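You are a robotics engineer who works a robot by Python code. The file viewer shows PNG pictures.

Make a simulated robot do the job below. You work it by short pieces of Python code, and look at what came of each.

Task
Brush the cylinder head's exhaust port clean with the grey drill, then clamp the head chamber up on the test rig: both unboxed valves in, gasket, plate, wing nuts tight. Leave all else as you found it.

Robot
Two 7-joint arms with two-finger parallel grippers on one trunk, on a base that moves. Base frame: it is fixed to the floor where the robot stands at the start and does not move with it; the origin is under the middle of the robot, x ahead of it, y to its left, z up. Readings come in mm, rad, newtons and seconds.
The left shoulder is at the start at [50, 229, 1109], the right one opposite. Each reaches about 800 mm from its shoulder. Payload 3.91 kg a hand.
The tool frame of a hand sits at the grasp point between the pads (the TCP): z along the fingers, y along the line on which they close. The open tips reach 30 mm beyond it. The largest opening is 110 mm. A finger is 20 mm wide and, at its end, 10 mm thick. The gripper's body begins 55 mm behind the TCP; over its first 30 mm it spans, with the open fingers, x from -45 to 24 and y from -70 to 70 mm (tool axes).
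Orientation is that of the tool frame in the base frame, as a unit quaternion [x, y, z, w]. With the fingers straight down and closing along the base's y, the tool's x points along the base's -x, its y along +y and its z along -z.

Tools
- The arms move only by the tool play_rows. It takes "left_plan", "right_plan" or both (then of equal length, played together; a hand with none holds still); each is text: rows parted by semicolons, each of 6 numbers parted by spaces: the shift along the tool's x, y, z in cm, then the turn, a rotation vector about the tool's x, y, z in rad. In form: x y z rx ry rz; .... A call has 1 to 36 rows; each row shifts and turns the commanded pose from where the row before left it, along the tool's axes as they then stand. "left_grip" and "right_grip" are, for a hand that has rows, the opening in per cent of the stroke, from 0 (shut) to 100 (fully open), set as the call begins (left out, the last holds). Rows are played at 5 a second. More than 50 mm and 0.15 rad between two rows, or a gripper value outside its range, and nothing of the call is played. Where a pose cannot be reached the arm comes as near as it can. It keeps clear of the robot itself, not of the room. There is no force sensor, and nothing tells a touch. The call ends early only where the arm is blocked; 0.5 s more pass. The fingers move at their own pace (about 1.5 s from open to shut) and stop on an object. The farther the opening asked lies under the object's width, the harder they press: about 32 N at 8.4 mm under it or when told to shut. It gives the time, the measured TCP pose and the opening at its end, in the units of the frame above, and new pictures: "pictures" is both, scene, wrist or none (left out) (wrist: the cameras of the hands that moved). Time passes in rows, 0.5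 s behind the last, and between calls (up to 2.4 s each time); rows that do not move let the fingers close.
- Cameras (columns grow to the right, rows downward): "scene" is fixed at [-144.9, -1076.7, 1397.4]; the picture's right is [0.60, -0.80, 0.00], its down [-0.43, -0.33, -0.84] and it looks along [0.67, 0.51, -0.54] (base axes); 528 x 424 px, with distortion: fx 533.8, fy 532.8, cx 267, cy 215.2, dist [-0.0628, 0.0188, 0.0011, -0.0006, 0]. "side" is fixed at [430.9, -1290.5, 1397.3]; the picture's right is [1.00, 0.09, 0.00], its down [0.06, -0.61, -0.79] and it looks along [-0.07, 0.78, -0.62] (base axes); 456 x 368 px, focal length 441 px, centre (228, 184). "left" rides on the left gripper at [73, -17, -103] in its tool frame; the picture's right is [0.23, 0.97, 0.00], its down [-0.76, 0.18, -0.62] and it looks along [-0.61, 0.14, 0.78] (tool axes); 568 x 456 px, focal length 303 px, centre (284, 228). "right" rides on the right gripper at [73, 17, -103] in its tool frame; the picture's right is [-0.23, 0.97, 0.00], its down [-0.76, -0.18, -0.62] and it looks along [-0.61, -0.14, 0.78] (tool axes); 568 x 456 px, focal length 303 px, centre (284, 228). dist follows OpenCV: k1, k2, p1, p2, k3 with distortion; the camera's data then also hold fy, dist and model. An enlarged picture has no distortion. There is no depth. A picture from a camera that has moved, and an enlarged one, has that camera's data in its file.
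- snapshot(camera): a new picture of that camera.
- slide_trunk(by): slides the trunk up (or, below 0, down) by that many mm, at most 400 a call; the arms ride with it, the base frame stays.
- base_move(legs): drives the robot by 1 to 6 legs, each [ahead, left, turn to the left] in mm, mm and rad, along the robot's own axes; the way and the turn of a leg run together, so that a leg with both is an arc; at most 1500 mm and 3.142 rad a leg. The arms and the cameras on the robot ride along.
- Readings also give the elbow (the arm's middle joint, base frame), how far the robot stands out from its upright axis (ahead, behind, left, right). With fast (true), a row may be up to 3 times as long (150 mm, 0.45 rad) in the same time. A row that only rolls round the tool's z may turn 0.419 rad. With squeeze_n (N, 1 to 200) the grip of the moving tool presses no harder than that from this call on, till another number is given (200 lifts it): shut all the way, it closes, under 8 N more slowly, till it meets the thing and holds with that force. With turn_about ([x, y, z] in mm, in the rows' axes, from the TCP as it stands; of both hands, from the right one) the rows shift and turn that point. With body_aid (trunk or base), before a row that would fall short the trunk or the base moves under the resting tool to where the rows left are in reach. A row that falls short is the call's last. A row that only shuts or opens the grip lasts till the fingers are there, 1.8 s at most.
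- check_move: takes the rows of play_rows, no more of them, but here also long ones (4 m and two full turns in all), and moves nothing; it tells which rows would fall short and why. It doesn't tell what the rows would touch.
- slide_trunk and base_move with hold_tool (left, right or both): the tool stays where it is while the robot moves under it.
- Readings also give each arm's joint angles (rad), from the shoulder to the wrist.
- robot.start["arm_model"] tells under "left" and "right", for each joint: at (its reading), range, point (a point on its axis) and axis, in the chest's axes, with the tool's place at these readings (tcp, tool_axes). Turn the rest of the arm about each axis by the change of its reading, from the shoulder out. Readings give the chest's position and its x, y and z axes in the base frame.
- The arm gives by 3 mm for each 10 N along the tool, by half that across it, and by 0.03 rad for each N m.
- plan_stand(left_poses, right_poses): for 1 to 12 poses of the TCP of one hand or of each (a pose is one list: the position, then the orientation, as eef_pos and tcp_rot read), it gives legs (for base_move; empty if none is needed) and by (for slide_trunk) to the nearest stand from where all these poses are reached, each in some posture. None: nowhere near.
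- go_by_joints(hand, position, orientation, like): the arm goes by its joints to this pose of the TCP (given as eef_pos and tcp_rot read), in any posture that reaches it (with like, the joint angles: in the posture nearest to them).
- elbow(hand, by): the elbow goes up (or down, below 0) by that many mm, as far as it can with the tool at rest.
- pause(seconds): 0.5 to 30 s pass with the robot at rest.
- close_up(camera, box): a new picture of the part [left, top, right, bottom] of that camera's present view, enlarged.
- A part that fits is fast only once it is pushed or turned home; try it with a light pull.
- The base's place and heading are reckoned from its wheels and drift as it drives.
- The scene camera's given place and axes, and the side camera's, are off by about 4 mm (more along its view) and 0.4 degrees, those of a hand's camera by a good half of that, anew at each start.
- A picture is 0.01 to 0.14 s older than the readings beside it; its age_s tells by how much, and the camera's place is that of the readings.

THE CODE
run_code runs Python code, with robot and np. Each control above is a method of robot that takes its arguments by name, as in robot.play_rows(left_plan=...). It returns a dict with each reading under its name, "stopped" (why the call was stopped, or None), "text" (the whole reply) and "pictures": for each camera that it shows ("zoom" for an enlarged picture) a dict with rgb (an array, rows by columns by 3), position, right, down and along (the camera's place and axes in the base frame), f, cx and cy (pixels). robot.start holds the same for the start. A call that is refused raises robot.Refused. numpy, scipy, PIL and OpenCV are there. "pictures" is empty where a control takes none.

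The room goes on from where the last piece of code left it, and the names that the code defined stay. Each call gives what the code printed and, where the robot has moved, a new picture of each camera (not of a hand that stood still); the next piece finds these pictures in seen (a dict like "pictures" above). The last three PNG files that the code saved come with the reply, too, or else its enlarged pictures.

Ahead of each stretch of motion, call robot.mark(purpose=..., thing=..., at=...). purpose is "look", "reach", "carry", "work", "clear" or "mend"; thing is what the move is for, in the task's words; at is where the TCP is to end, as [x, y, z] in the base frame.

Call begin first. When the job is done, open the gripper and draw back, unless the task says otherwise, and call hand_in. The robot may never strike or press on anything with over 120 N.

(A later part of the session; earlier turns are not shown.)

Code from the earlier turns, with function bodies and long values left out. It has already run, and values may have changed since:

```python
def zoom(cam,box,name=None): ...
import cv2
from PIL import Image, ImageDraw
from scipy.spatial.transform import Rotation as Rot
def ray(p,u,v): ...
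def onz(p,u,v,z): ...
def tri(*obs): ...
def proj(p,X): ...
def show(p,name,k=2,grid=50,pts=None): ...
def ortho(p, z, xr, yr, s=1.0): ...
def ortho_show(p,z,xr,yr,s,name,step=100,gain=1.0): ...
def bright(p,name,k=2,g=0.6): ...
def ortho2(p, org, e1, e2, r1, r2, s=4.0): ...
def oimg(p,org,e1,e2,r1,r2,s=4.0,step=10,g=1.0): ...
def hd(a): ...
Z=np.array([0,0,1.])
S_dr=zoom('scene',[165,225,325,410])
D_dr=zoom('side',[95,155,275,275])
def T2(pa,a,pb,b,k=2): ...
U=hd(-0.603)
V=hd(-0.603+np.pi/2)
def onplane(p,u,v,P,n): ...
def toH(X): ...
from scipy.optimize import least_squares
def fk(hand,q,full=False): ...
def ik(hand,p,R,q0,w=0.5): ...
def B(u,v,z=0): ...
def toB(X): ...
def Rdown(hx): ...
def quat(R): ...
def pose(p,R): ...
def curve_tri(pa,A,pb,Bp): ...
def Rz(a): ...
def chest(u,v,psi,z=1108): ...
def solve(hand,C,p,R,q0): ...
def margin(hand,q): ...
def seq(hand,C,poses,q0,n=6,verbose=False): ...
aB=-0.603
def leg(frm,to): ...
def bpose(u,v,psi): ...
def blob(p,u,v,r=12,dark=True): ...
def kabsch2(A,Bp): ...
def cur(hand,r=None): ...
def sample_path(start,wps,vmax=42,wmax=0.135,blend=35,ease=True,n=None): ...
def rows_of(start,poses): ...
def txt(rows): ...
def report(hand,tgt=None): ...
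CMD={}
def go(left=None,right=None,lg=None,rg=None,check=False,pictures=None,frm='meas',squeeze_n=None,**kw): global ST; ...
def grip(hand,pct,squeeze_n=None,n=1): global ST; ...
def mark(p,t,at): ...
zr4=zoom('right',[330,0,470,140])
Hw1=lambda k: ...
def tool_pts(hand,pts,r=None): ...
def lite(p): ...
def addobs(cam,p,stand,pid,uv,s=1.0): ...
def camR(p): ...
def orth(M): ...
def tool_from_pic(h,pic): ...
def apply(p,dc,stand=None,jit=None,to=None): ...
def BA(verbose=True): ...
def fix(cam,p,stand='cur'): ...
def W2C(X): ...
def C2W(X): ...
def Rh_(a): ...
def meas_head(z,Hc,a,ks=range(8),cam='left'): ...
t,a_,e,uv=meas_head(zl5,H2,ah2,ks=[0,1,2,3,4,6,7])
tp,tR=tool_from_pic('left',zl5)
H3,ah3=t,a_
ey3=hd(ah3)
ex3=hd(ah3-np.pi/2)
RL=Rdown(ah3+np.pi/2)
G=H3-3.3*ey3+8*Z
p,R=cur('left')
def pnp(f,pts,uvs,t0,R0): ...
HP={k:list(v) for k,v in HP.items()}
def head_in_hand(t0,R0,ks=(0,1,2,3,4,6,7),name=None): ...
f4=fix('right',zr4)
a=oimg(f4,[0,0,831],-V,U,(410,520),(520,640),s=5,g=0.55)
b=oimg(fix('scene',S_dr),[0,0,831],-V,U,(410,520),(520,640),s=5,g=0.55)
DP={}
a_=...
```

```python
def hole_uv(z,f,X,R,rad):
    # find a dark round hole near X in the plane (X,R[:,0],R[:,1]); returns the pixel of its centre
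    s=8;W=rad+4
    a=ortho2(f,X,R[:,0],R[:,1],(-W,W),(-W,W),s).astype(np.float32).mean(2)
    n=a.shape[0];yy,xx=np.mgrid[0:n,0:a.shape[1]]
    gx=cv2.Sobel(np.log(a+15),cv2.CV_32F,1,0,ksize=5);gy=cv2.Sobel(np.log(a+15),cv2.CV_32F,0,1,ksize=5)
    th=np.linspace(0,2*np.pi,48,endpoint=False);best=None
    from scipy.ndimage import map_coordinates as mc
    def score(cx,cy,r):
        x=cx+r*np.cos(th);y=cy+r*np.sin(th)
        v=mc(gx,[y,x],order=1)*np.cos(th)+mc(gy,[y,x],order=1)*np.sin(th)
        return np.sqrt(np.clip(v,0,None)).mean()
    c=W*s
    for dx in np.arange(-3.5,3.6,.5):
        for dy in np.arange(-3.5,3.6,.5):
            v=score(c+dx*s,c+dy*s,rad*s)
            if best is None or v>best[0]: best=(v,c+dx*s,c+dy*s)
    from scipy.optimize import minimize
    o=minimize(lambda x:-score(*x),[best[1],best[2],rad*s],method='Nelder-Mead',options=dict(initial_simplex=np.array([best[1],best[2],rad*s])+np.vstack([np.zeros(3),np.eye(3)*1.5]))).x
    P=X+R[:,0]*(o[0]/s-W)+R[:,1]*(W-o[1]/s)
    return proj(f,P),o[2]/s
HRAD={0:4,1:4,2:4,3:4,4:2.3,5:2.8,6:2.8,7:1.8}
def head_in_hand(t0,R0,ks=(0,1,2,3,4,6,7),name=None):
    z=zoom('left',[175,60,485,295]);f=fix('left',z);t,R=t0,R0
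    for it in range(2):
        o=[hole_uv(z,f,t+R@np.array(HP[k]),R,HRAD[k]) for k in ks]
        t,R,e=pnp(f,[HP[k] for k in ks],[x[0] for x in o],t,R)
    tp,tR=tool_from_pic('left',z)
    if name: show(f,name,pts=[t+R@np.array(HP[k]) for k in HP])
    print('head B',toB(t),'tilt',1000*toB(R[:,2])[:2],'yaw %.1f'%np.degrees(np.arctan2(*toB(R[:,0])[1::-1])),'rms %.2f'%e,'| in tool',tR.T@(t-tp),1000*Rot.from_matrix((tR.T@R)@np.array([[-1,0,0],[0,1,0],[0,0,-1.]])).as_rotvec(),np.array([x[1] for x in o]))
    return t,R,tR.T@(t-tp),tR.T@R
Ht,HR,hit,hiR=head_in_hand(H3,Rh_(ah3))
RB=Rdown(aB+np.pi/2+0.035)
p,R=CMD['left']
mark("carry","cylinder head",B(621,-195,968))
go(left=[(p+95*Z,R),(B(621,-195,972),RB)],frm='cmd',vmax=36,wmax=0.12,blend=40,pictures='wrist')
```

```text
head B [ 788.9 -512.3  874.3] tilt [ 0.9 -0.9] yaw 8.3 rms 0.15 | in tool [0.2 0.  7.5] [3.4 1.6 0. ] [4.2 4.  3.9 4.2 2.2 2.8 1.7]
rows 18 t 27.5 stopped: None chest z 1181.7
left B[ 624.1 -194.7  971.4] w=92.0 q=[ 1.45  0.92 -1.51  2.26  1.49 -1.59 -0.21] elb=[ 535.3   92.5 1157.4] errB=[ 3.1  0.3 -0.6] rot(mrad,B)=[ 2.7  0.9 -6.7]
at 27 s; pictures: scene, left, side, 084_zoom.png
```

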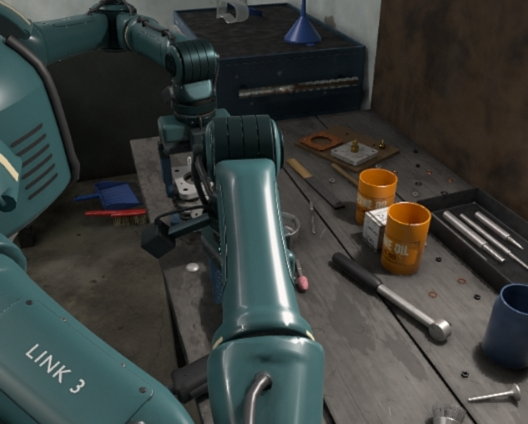

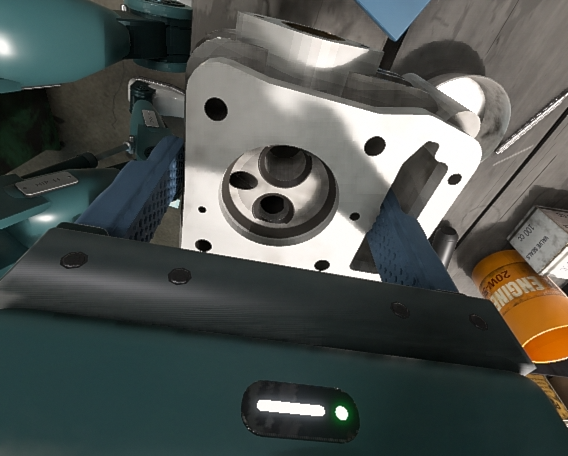

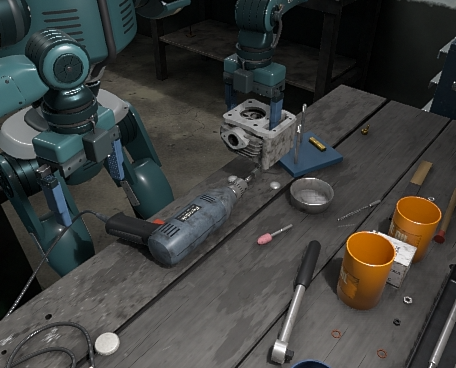

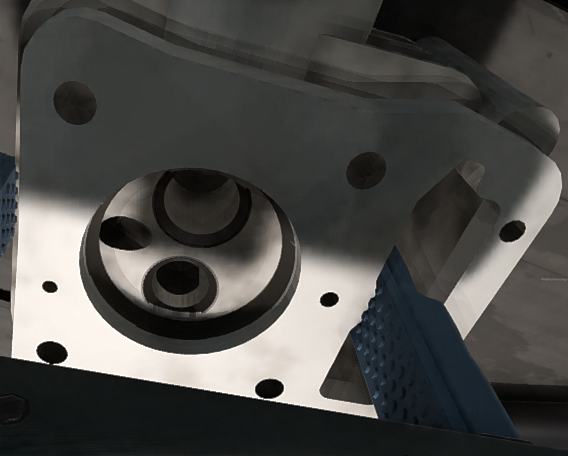

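```python
tp,tR=tool_from_pic('left',seen['left'])
Ht,HR,hit,hiR=head_in_hand(tp+tR@hit,tR@hiR)
port0=zoom('side',[215,118,261,160]);bright(port0,'z1.png',g=0.6)
RD=Rdown(aB+np.pi+0.166);GD=B(596.5,-470,834)
mark("reach","grey drill",GD)
CMD['right']=cur('right')
go(right=[(GD+B(0,0,100),RD),(GD+B(0,2,45),RD)],rg=80,frm='cmd',vmax=36,pictures='wrist')
```

```text
head B [ 624.  -192.7  964.6] tilt [ 4.2 -6.2] yaw -88.3 rms 0.15 | in tool [0.2 0.  7.5] [3.4 2.2 0.6] [4.1 4.  3.9 4.1 2.3 2.7 1.7]
rows 6 t 29.3 stopped: None chest z 1188.0
right B[ 596.6 -468.3  879.2] w=88.1 q=[ 1.02  0.62 -1.44  2.18 -2.05  1.66 -1.81] elb=[ 558.4 -765.4 1049.8] errB=[ 0.1 -0.3  0.2] rot(mrad,B)=[1.9 0.8 5.7]
at 29 s; pictures: scene, right, side, z1.png
```

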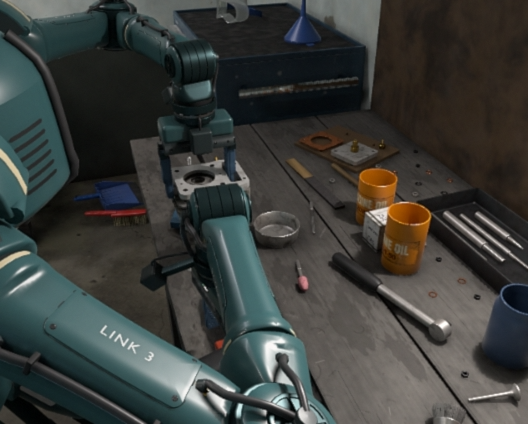

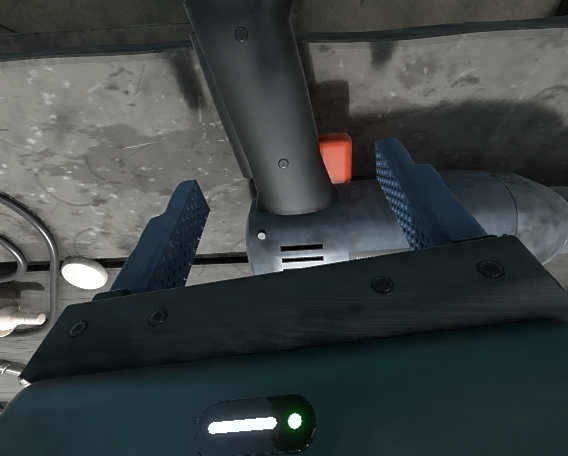

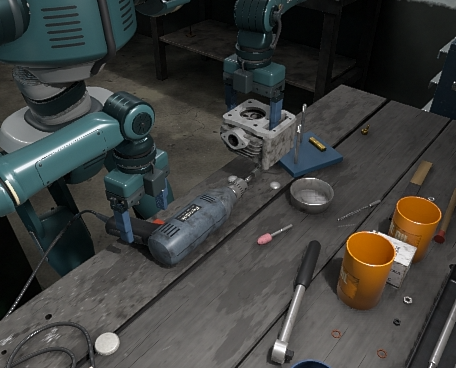

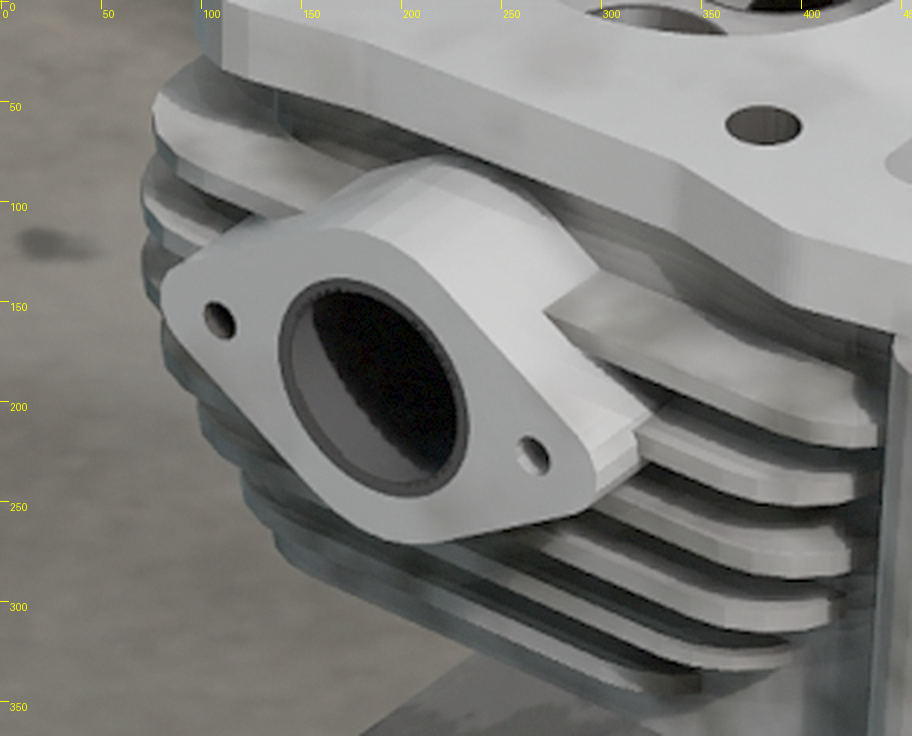

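```python
zr6=zoom('right',[170,0,430,270]);f6=fix('right',zr6)
a=Image.fromarray(oimg(f6,[0,0,828],-V,U,(400,540),(520,660),s=6,g=0.55));d=ImageDraw.Draw(a)
tp,tR=tool_from_pic('right',zr6);print(toB(tp))
for w,col in ((44,'cyan'),(27,'lime')):
    for sy in (-1,1):
        q=[toB(GD+RD@np.array([sx*10,sy*(w+k),0])) for sx,k in ((1,0),(-1,0),(-1,10),(1,10),(1,0))]
        d.line([((-x[1]-400)*6,(660-x[0])*6) for x in q],fill=col)
a.save('z1.png');bright(zr6,'z2.png',g=0.6)
```

```text
[ 594.5 -470.2  879.4]
at 29 s; pictures: z1.png, z2.png
```

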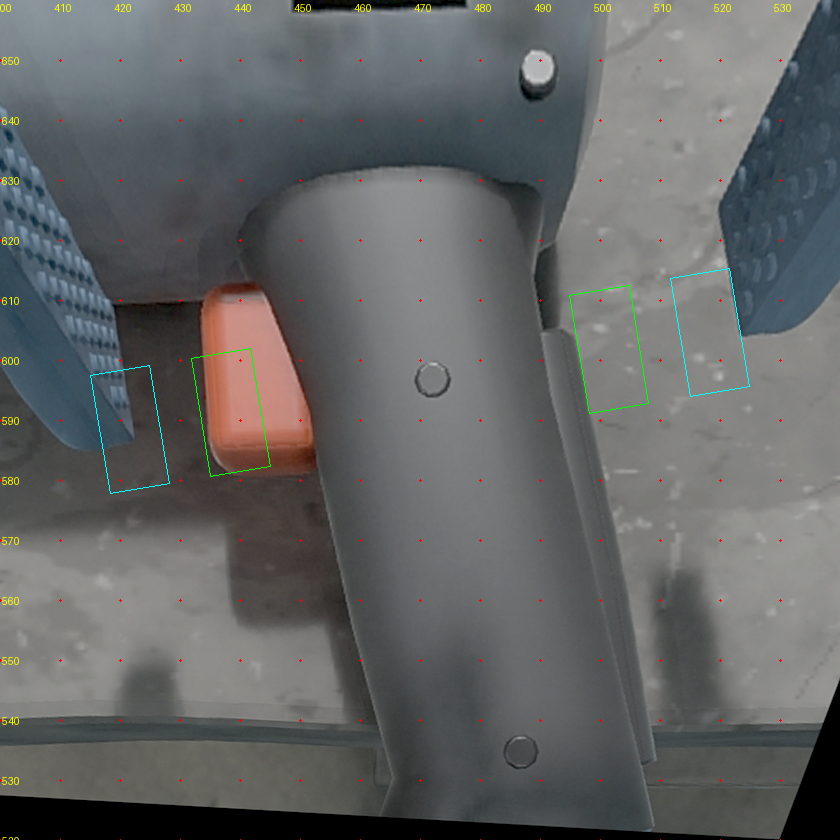

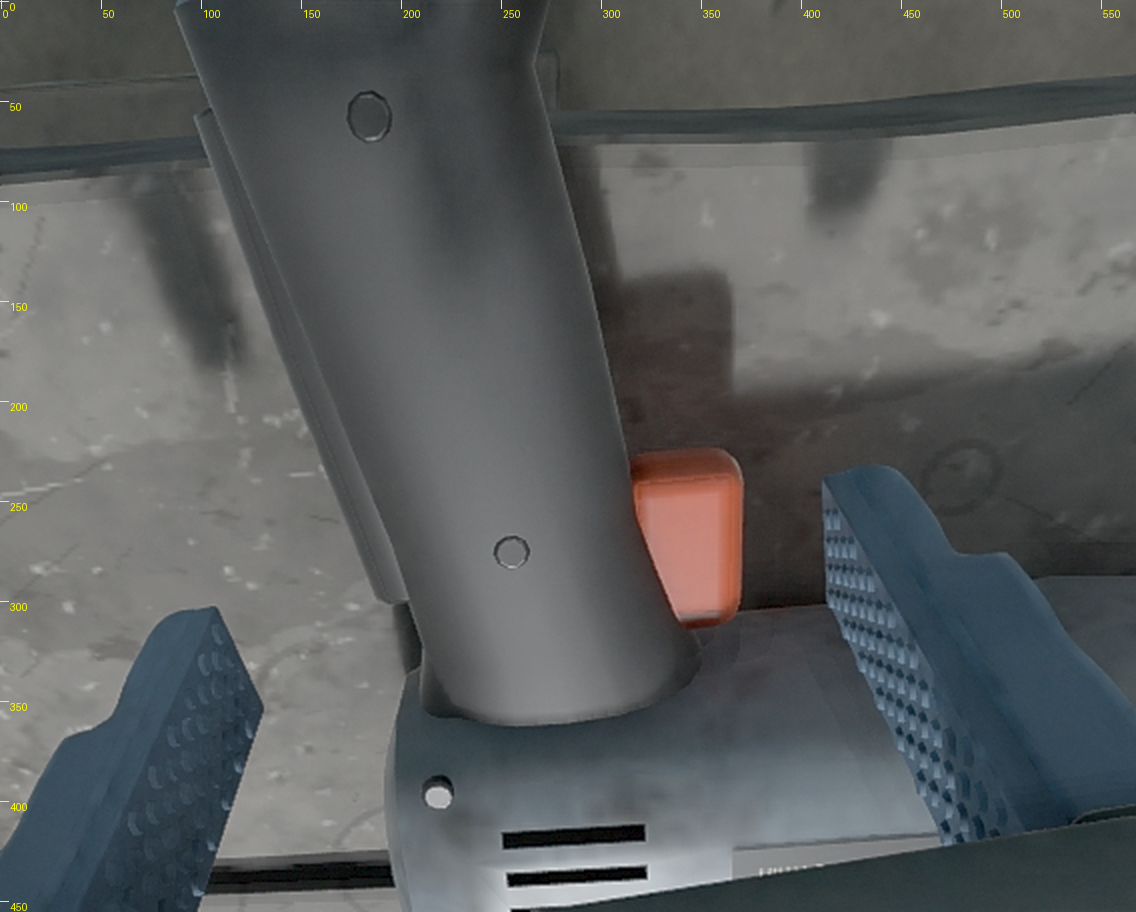

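```python
ch0=zoom('side',[222,160,268,200])
go(right=[(GD+B(0.5,0.5,0.5),RD)],frm='cmd',vmax=20)
p,R=cur('right')
if p[2]-GD[2]<3:
    grip('right',0,n=4)
    ch1=zoom('side',[222,160,268,200])
    Image.fromarray(np.hstack([ch0['rgb'],ch1['rgb']])).save('z1.png')
```

```text
rows 4 t 30.5 stopped: None chest z 1188.1
right B[ 597.3 -469.5  835.1] w=88.1 q=[ 0.95  0.63 -1.5   2.11 -2.15  1.57 -1.85] elb=[ 544.8 -766.9 1036.2] errB=[0.3 0.  0.6] rot(mrad,B)=[1.9 0.8 5.7]
stopped: None
right B[ 597.  -468.8  833.2] w=57.0 q=[ 0.95  0.62 -1.5   2.11 -2.15  1.57 -1.85] elb=[ 547.7 -765.3 1038.6] errB=[-0.   0.7 -1.3] rot(mrad,B)=[1.9 0.8 7.7]
at 32 s; pictures: scene, right, side, z1.png
```

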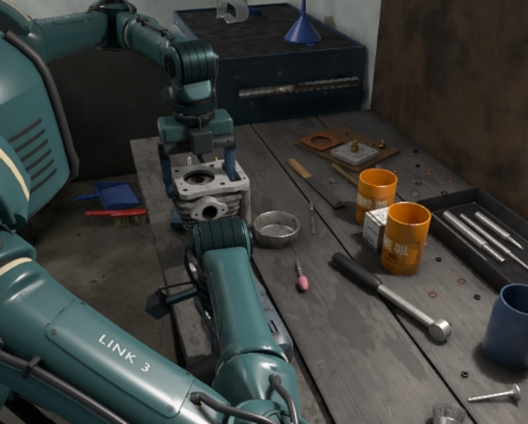

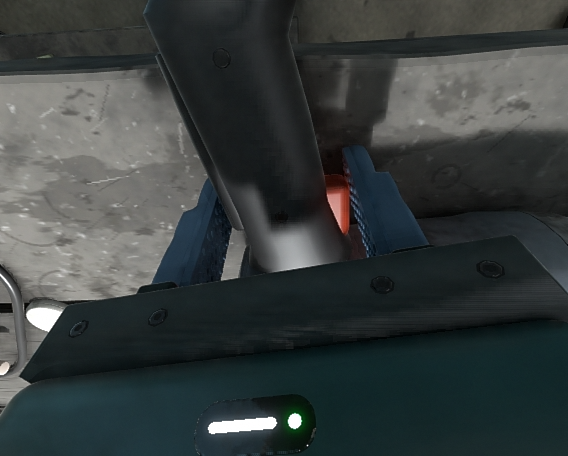

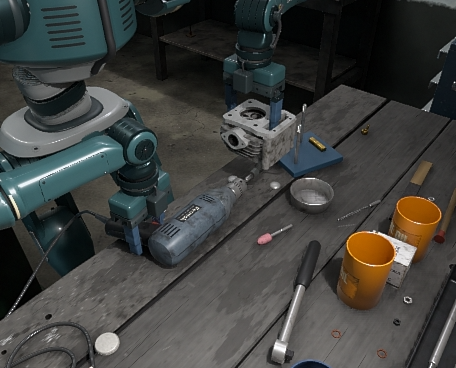

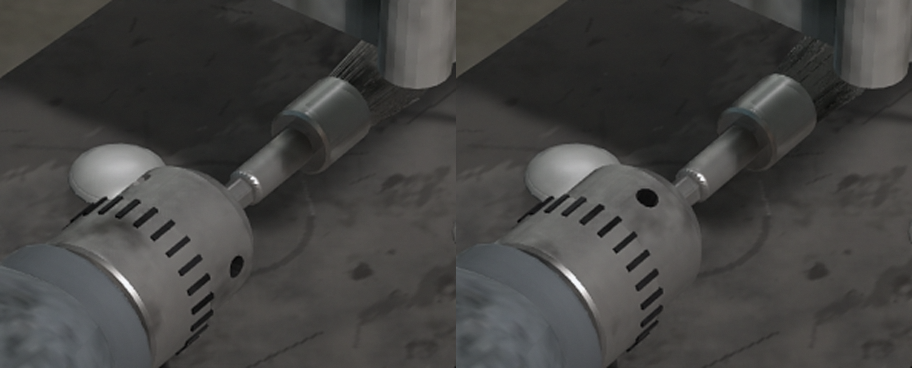

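```python
GD0=CMD['right']
def about(pose_,piv,rv,shift=(0,0,0)):
    Q=Rot.from_rotvec(rv).as_matrix();return piv+Q@(pose_[0]-piv)+np.array(shift),Q@pose_[1]
piv=B(655,-485,799)
w1=about(GD0,piv,U*0.06,B(-4,-20,4));w2=about(GD0,piv,U*0.115,B(-20,-105,5))
mark("carry","grey drill",w2[0])
go(right=[w1,w2],frm='cmd',vmax=18,wmax=0.03,blend=10,pictures='wrist')
zd=zoom('side',[110,165,250,285]);show(zd,'z1.png')
```

```text
rows 9 t 34.2 stopped: None chest z 1188.1
right B[ 577.2 -576.6  839.4] w=57.0 q=[ 0.9   1.09 -1.46  2.28 -2.09  1.32 -2.1 ] elb=[ 461.7 -867.2 1088.1] errB=[ 0.2  2.1 -1.6] rot(mrad,B)=[-17.3  -1.9   7.2]
at 34 s; pictures: scene, right, side, z1.png
```

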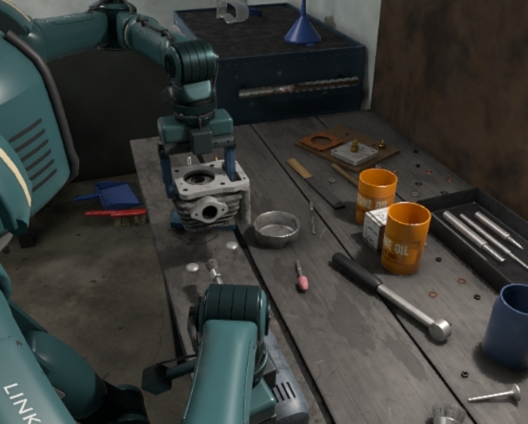

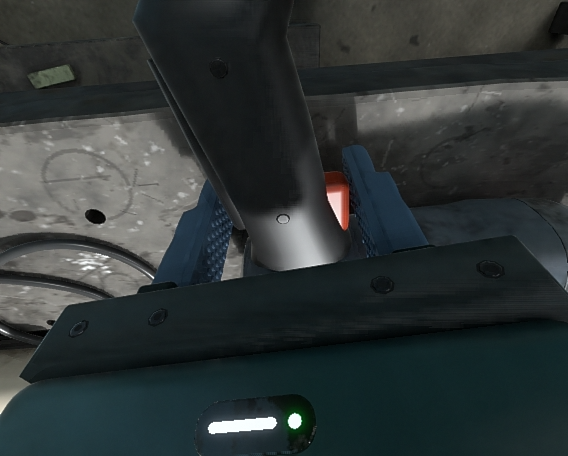

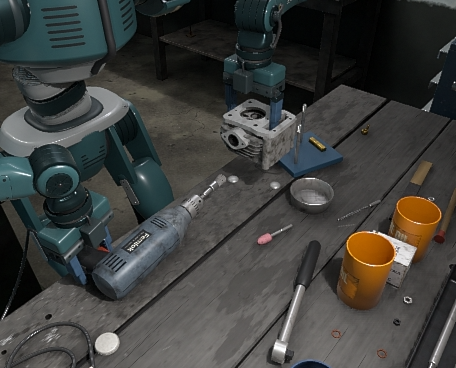

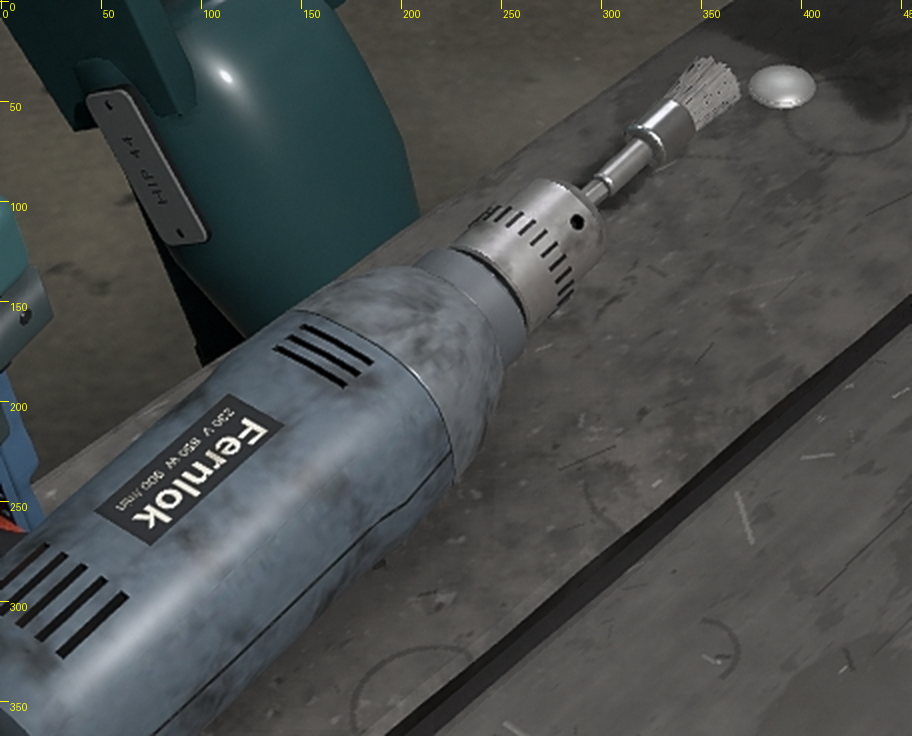

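```python
bs=zoom('scene',[185,245,245,295]);bd=zoom('side',[178,165,240,220])
ps=zoom('scene',[175,180,245,240]);pd=zoom('side',[208,112,268,165])
def two(a,b,name,g=0.65,k=1,pts=None,cams=('scene','side')):
    ims=[]
    for c,p in zip(cams,(a,b)):
        q=fix(c,p) if pts is not None else dict(p);q['rgb']=(255*(p['rgb']/255.)**g).astype(np.uint8)
        show(q,'/tmp/t.png',k=k,pts=pts);ims.append(np.array(Image.open('/tmp/t.png')))
    h=max(i.shape[0] for i in ims)
    Image.fromarray(np.hstack([np.pad(i,((0,h-i.shape[0]),(0,0),(0,0))) for i in ims])).save(name)
tp,tR=tool_from_pic('left',robot.snapshot(camera='left')['pictures']['left']);Ht,HR=tp+tR@hit,tR@hiR
circ=lambda c,a,b,r,n=12:[c+r*(np.cos(t)*a+np.sin(t)*b) for t in np.linspace(0,2*np.pi,n,endpoint=False)]
PORT=np.array([62,0,-31.5])
pc=Ht+HR@PORT
two(ps,pd,'z2.png',k=2,pts=circ(pc,HR[:,1],HR[:,2],13)+[pc,pc+22*HR[:,1],pc-22*HR[:,1]]+[Ht+HR@np.array(HP[k]) for k in HP])
two(bs,bd,'z1.png',k=2)
print(toB(pc))
```

```text
[ 625.7 -254.2  932.8]
at 37 s; pictures: z2.png, t.png, z1.png
```

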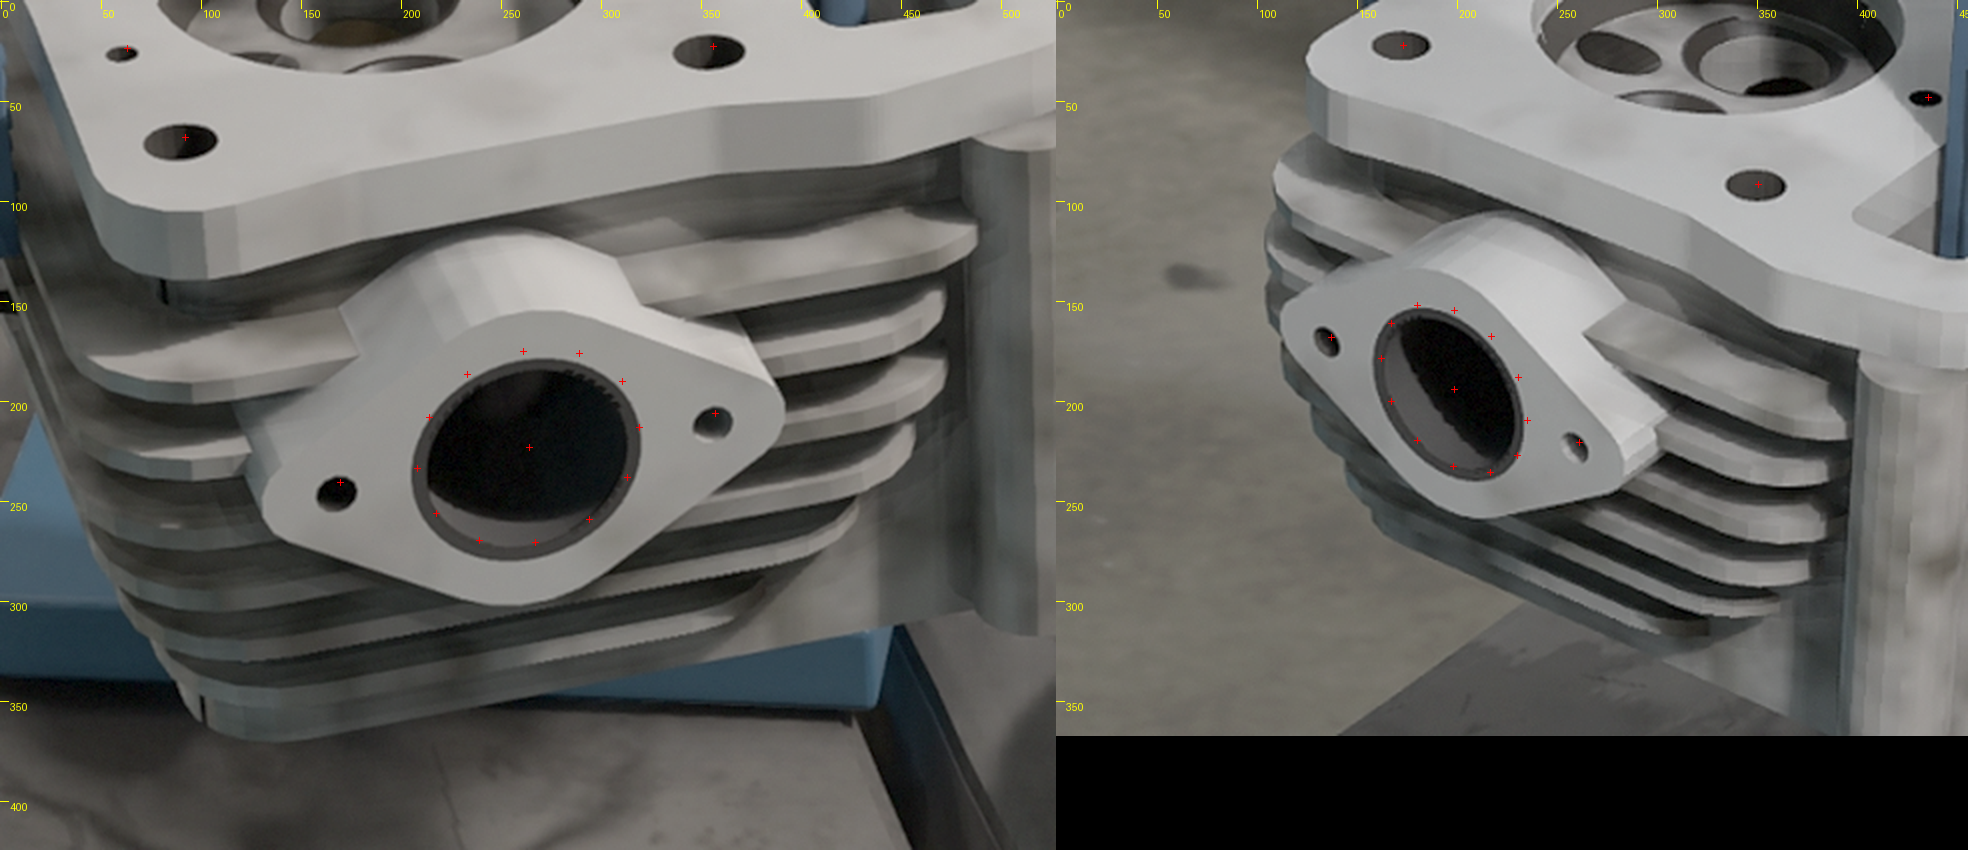

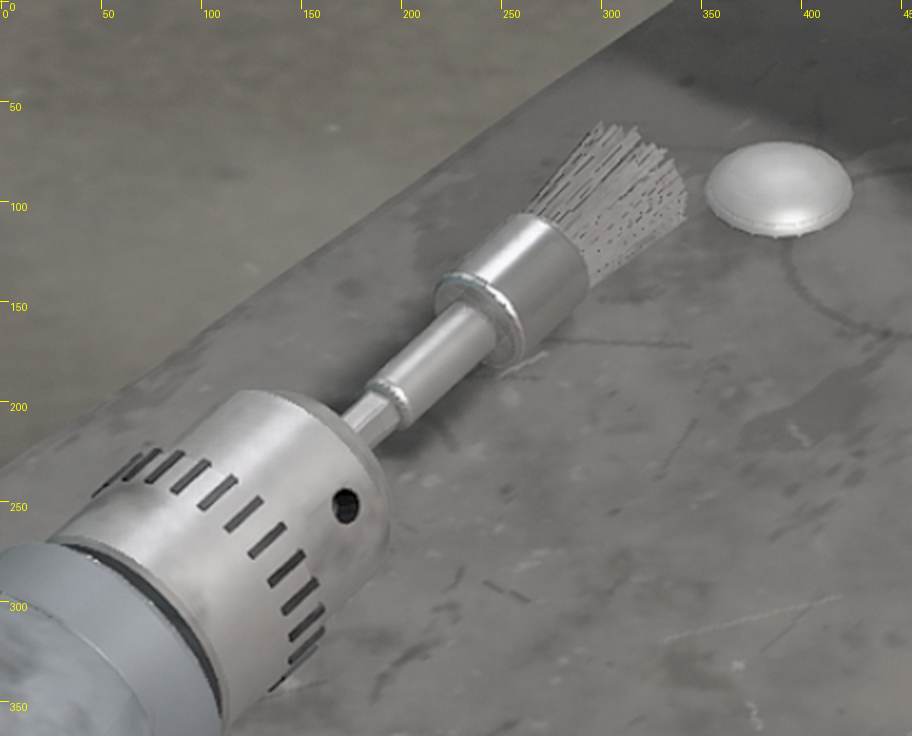

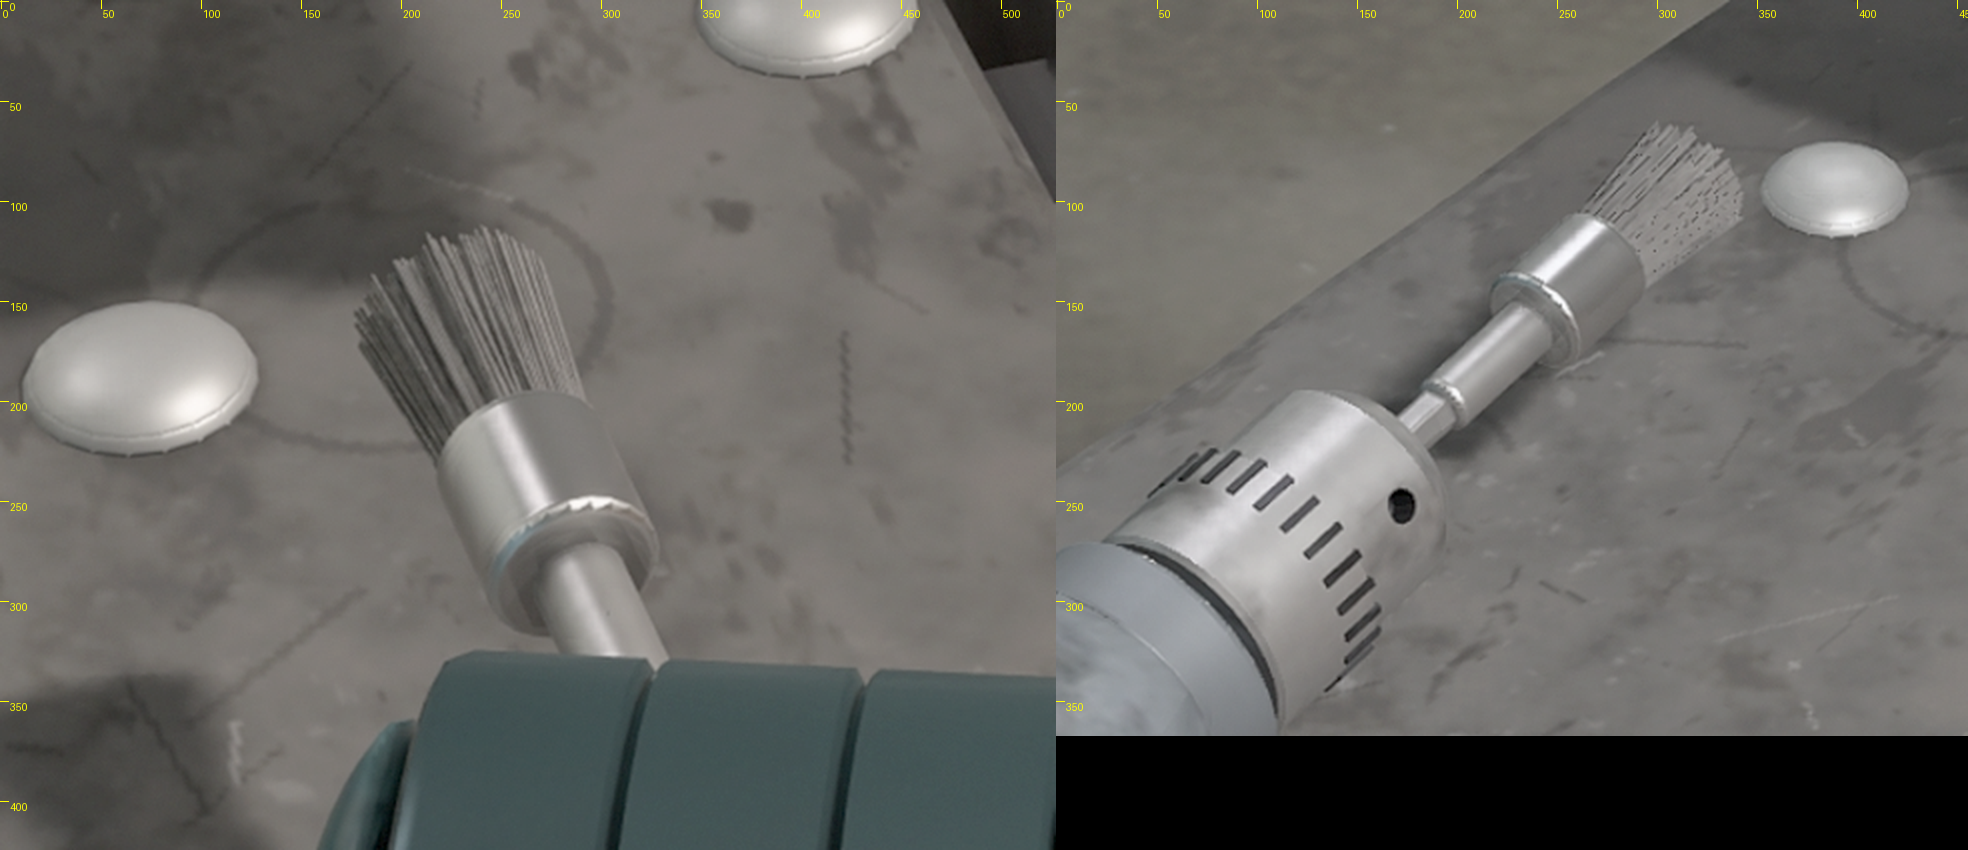

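```python
fbs,fbd,fps,fpd=fix('scene',bs),fix('side',bd),fix('scene',ps),fix('side',pd)
Fr,e1=T2(fbs,(576,566),fbd,(479,318));Ff,e2=T2(fbs,(513,457),fbd,(548,257));Tp,e3=T2(fbs,(450,305),fbd,(642,168))
print(toB(Fr),e1,toB(Ff),e2,toB(Tp),e3)
Pc,e=T2(fps,(525,458),fpd,(393,393));print('port',toB(Pc),e,HR.T@(Pc-Ht))
fzd=fix('side',zd)
# drill axis: from the hand's turn since the grasp
rp,rR=tool_from_pic('right',robot.snapshot(camera='right')['pictures']['right'])
ax=hd(aB+np.pi/2+0.045)*np.cos(.085)+Z*np.sin(.085)
b1=np.cross(ax,Z);b1/=np.linalg.norm(b1);b2=np.cross(b1,ax)
print('axis from points',toB((Tp-Fr)/np.linalg.norm(Tp-Fr))*1000,np.linalg.norm(Tp-Fr),'assumed',toB(ax)*1000)
pts=circ(Fr,b1,b2,8.5)+circ(Fr+16*ax,b1,b2,8.5)+circ(Fr+36*ax,b1,b2,11)+circ(Fr-33*ax,b1,b2,17)+[Fr-k*ax for k in (0,10,20,30,40,60,80)]
two(bs,bd,'z1.png',k=2,pts=pts)
```

```text
[ 618.4 -317.   845.4] [0.3, 0.3] [ 616.5 -299.3  845.4] [0.3, 0.3] [ 615.5 -276.5  847.8] [0.8, 0.8]
port [ 625.1 -254.5  931.8] [0.2, 0.2] [ 62.3  -0.6 -32.5]
axis from points [-71.8 995.7  59.1] 40.70448224891662 assumed [-44.8 995.4  84.9]
at 39 s; pictures: t.png, z1.png
```

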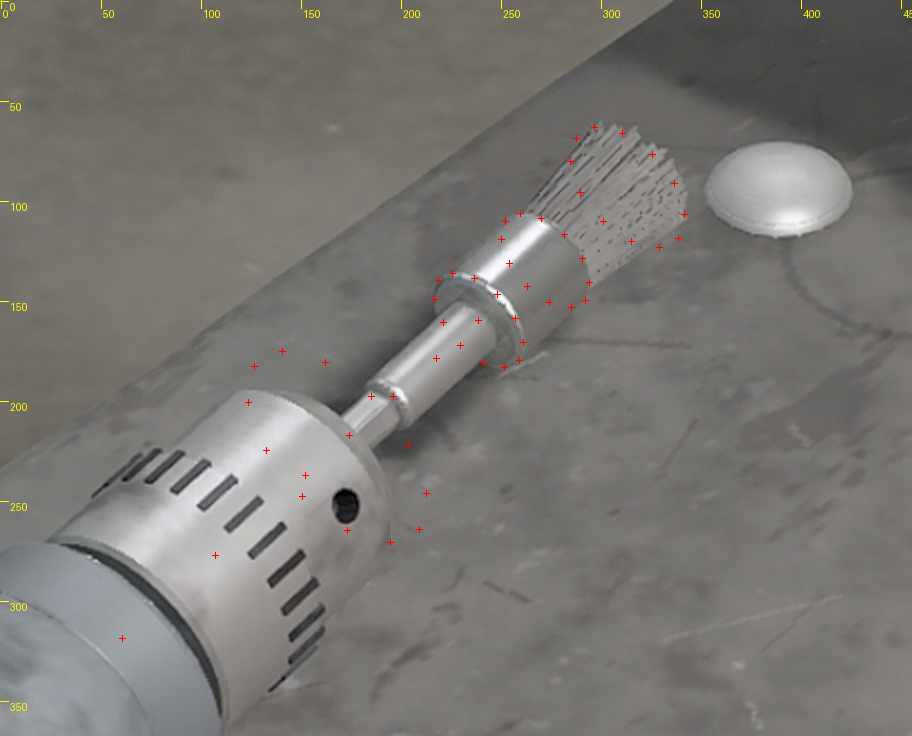

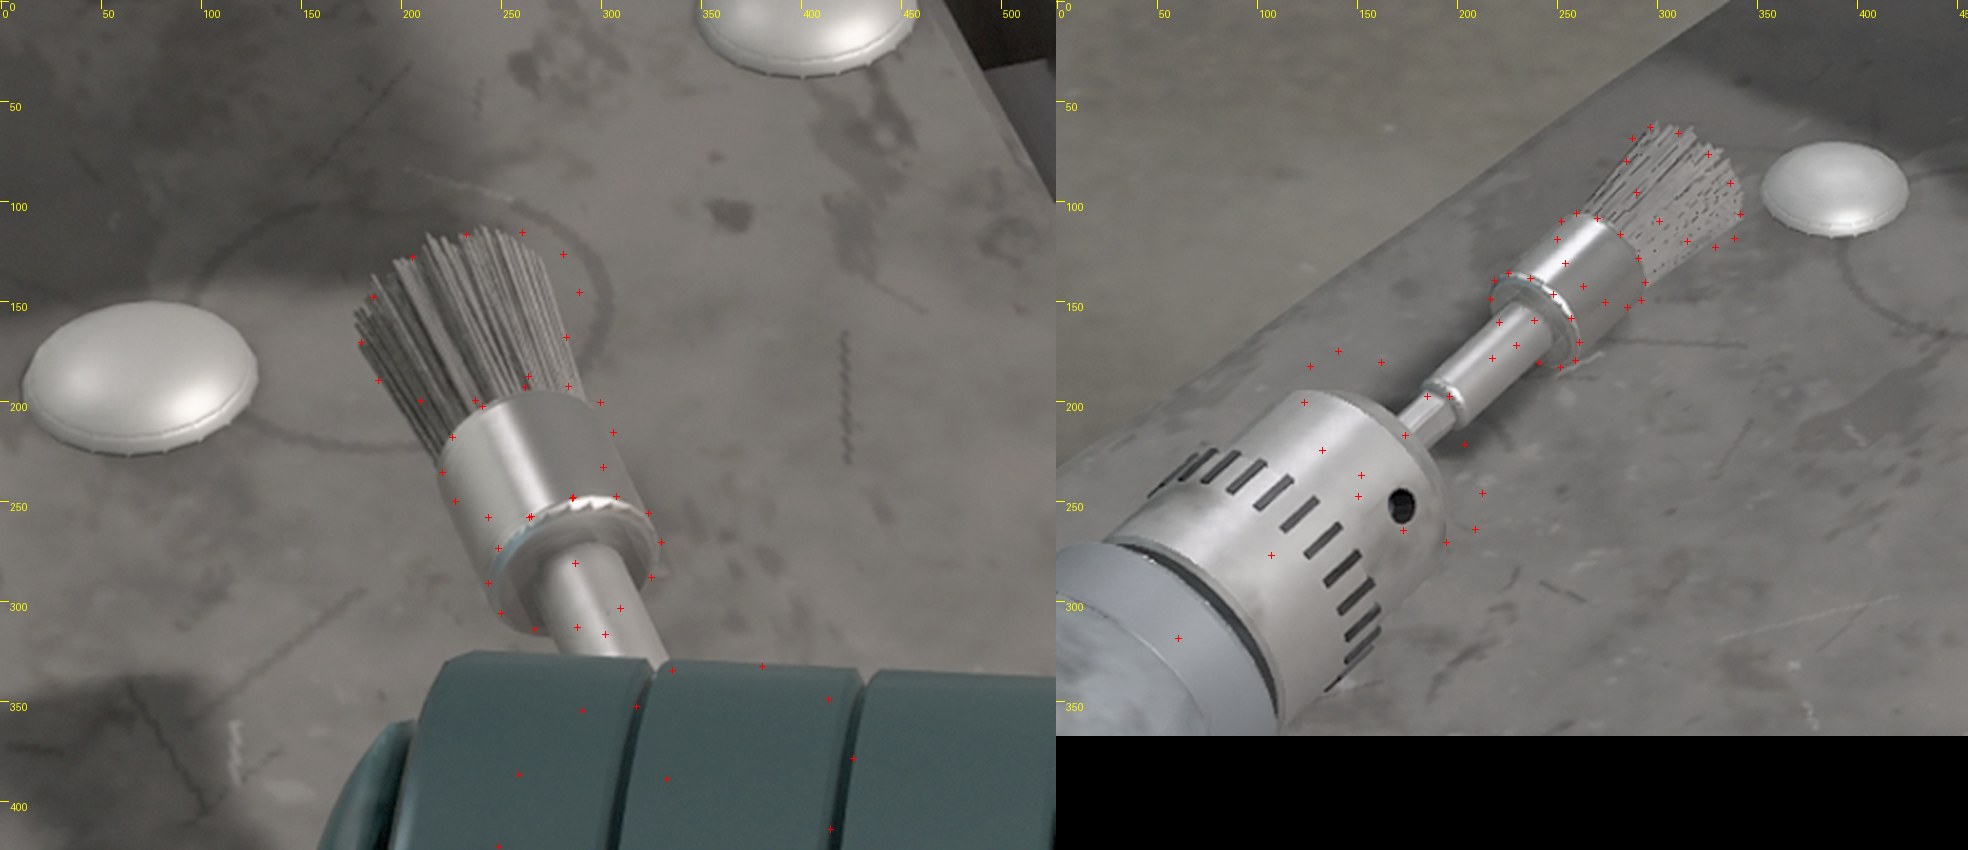

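```python
def two(a,b,name,g=0.65,k=1,pts=None,cams=('scene','side')):
    ims=[]
    for c,p in zip(cams,(a,b)):
        q=fix(c,p) if pts is not None else dict(p);q['rgb']=(255*(p['rgb']/255.)**g).astype(np.uint8)
        show(q,'/tmp/t.bmp',k=k,pts=pts);ims.append(np.array(Image.open('/tmp/t.bmp')))
    h=max(i.shape[0] for i in ims)
    Image.fromarray(np.hstack([np.pad(i,((0,h-i.shape[0]),(0,0),(0,0))) for i in ims])).save(name)
def match(p0,uv,p1,guess=None,r=45,S=70):
    g0=cv2.cvtColor(p0['rgb'],cv2.COLOR_RGB2GRAY).astype(np.float32);g1=cv2.cvtColor(p1['rgb'],cv2.COLOR_RGB2GRAY).astype(np.float32)
    u,v=int(round(uv[0])),int(round(uv[1]));T=g0[v-r:v+r+1,u-r:u+r+1]
    M=cv2.matchTemplate(g1,T,cv2.TM_CCOEFF_NORMED);_,m,_,l=cv2.minMaxLoc(M)
    return np.array([l[0]+r+uv[0]-u,l[1]+r+uv[1]-v]),m
bs2=zoom('scene',[185,245,245,295]);bd2=zoom('side',[178,165,240,220])
a,m1=match(bs,(288,283),bs2,r=36);b,m2=match(bd,(239.5,159),bd2,r=30)
print(a,b,m1,m2,toB(tri((fix('scene',bs2),*a),(fix('side',bd2),*b))[0]))
```

```text
[288 283] [239.5 159. ] 0.9583128094673157 0.9819800853729248 [ 618.5 -317.   845.3]
at 41 s; pictures: 106_zoom.png, 107_zoom.png
```

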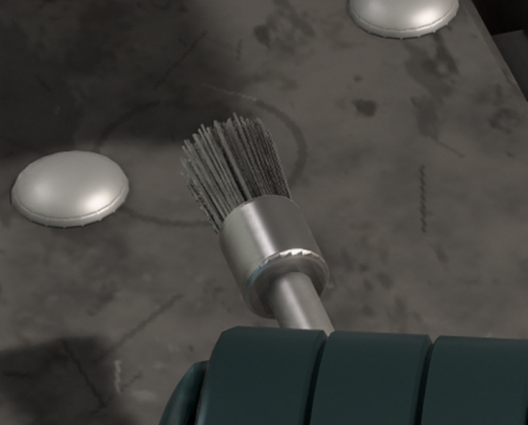

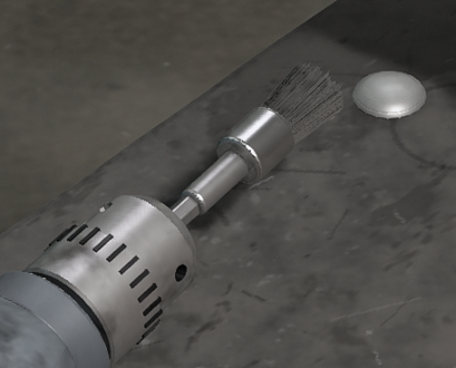

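```python
PORT=np.array([62.2,-0.3,-32.2])
def tool_for_port(P,ax):
    x=-ax/np.linalg.norm(ax);y=np.cross(Z,x);y/=np.linalg.norm(y);RH=np.stack([x,y,np.cross(x,y)],1)
    t=P-RH@PORT;R=RH@hiR.T;return t-R@hit,R
ax=hd(aB+np.pi/2+0.055)*np.cos(.10)+Z*np.sin(.10)
tip=B(615.5,-281.5,862)
wr=about(CMD['right'],B(635,-590,799),U*0.048)
wl=tool_for_port(tip+16*ax,ax);off=B(-3,-1.5,0.5)
wl=(wl[0]+off,wl[1])
mark("carry","cylinder head",wl[0])
go(left=[wl],right=[wr],frm='cmd',vmax=16,wmax=0.03)
bs3=zoom('scene',[180,215,250,290]);bd3=zoom('side',[180,145,255,215])
two(bs3,bd3,'z1.png',k=2)
```

```text
rows 6 t 42.5 stopped: None chest z 1188.1
left B[ 610.3 -209.6  911.1] w=92.0 q=[ 1.33  0.8  -1.64  2.23  1.28 -1.58 -0.07] elb=[ 555.6   65.4 1128.1] errB=[ 1.6 -0.2  1.3] rot(mrad,B)=[-1.3  0.  -7.2]
right B[ 577.4 -581.   842.1] w=57.0 q=[ 0.89  1.12 -1.45  2.28 -2.08  1.27 -2.14] elb=[ 450.8 -873.7 1093.5] errB=[ 0.4 -0.3  0.6] rot(mrad,B)=[-32.1  -4.1  10.4]
at 43 s; pictures: scene, left, side, z1.png
```

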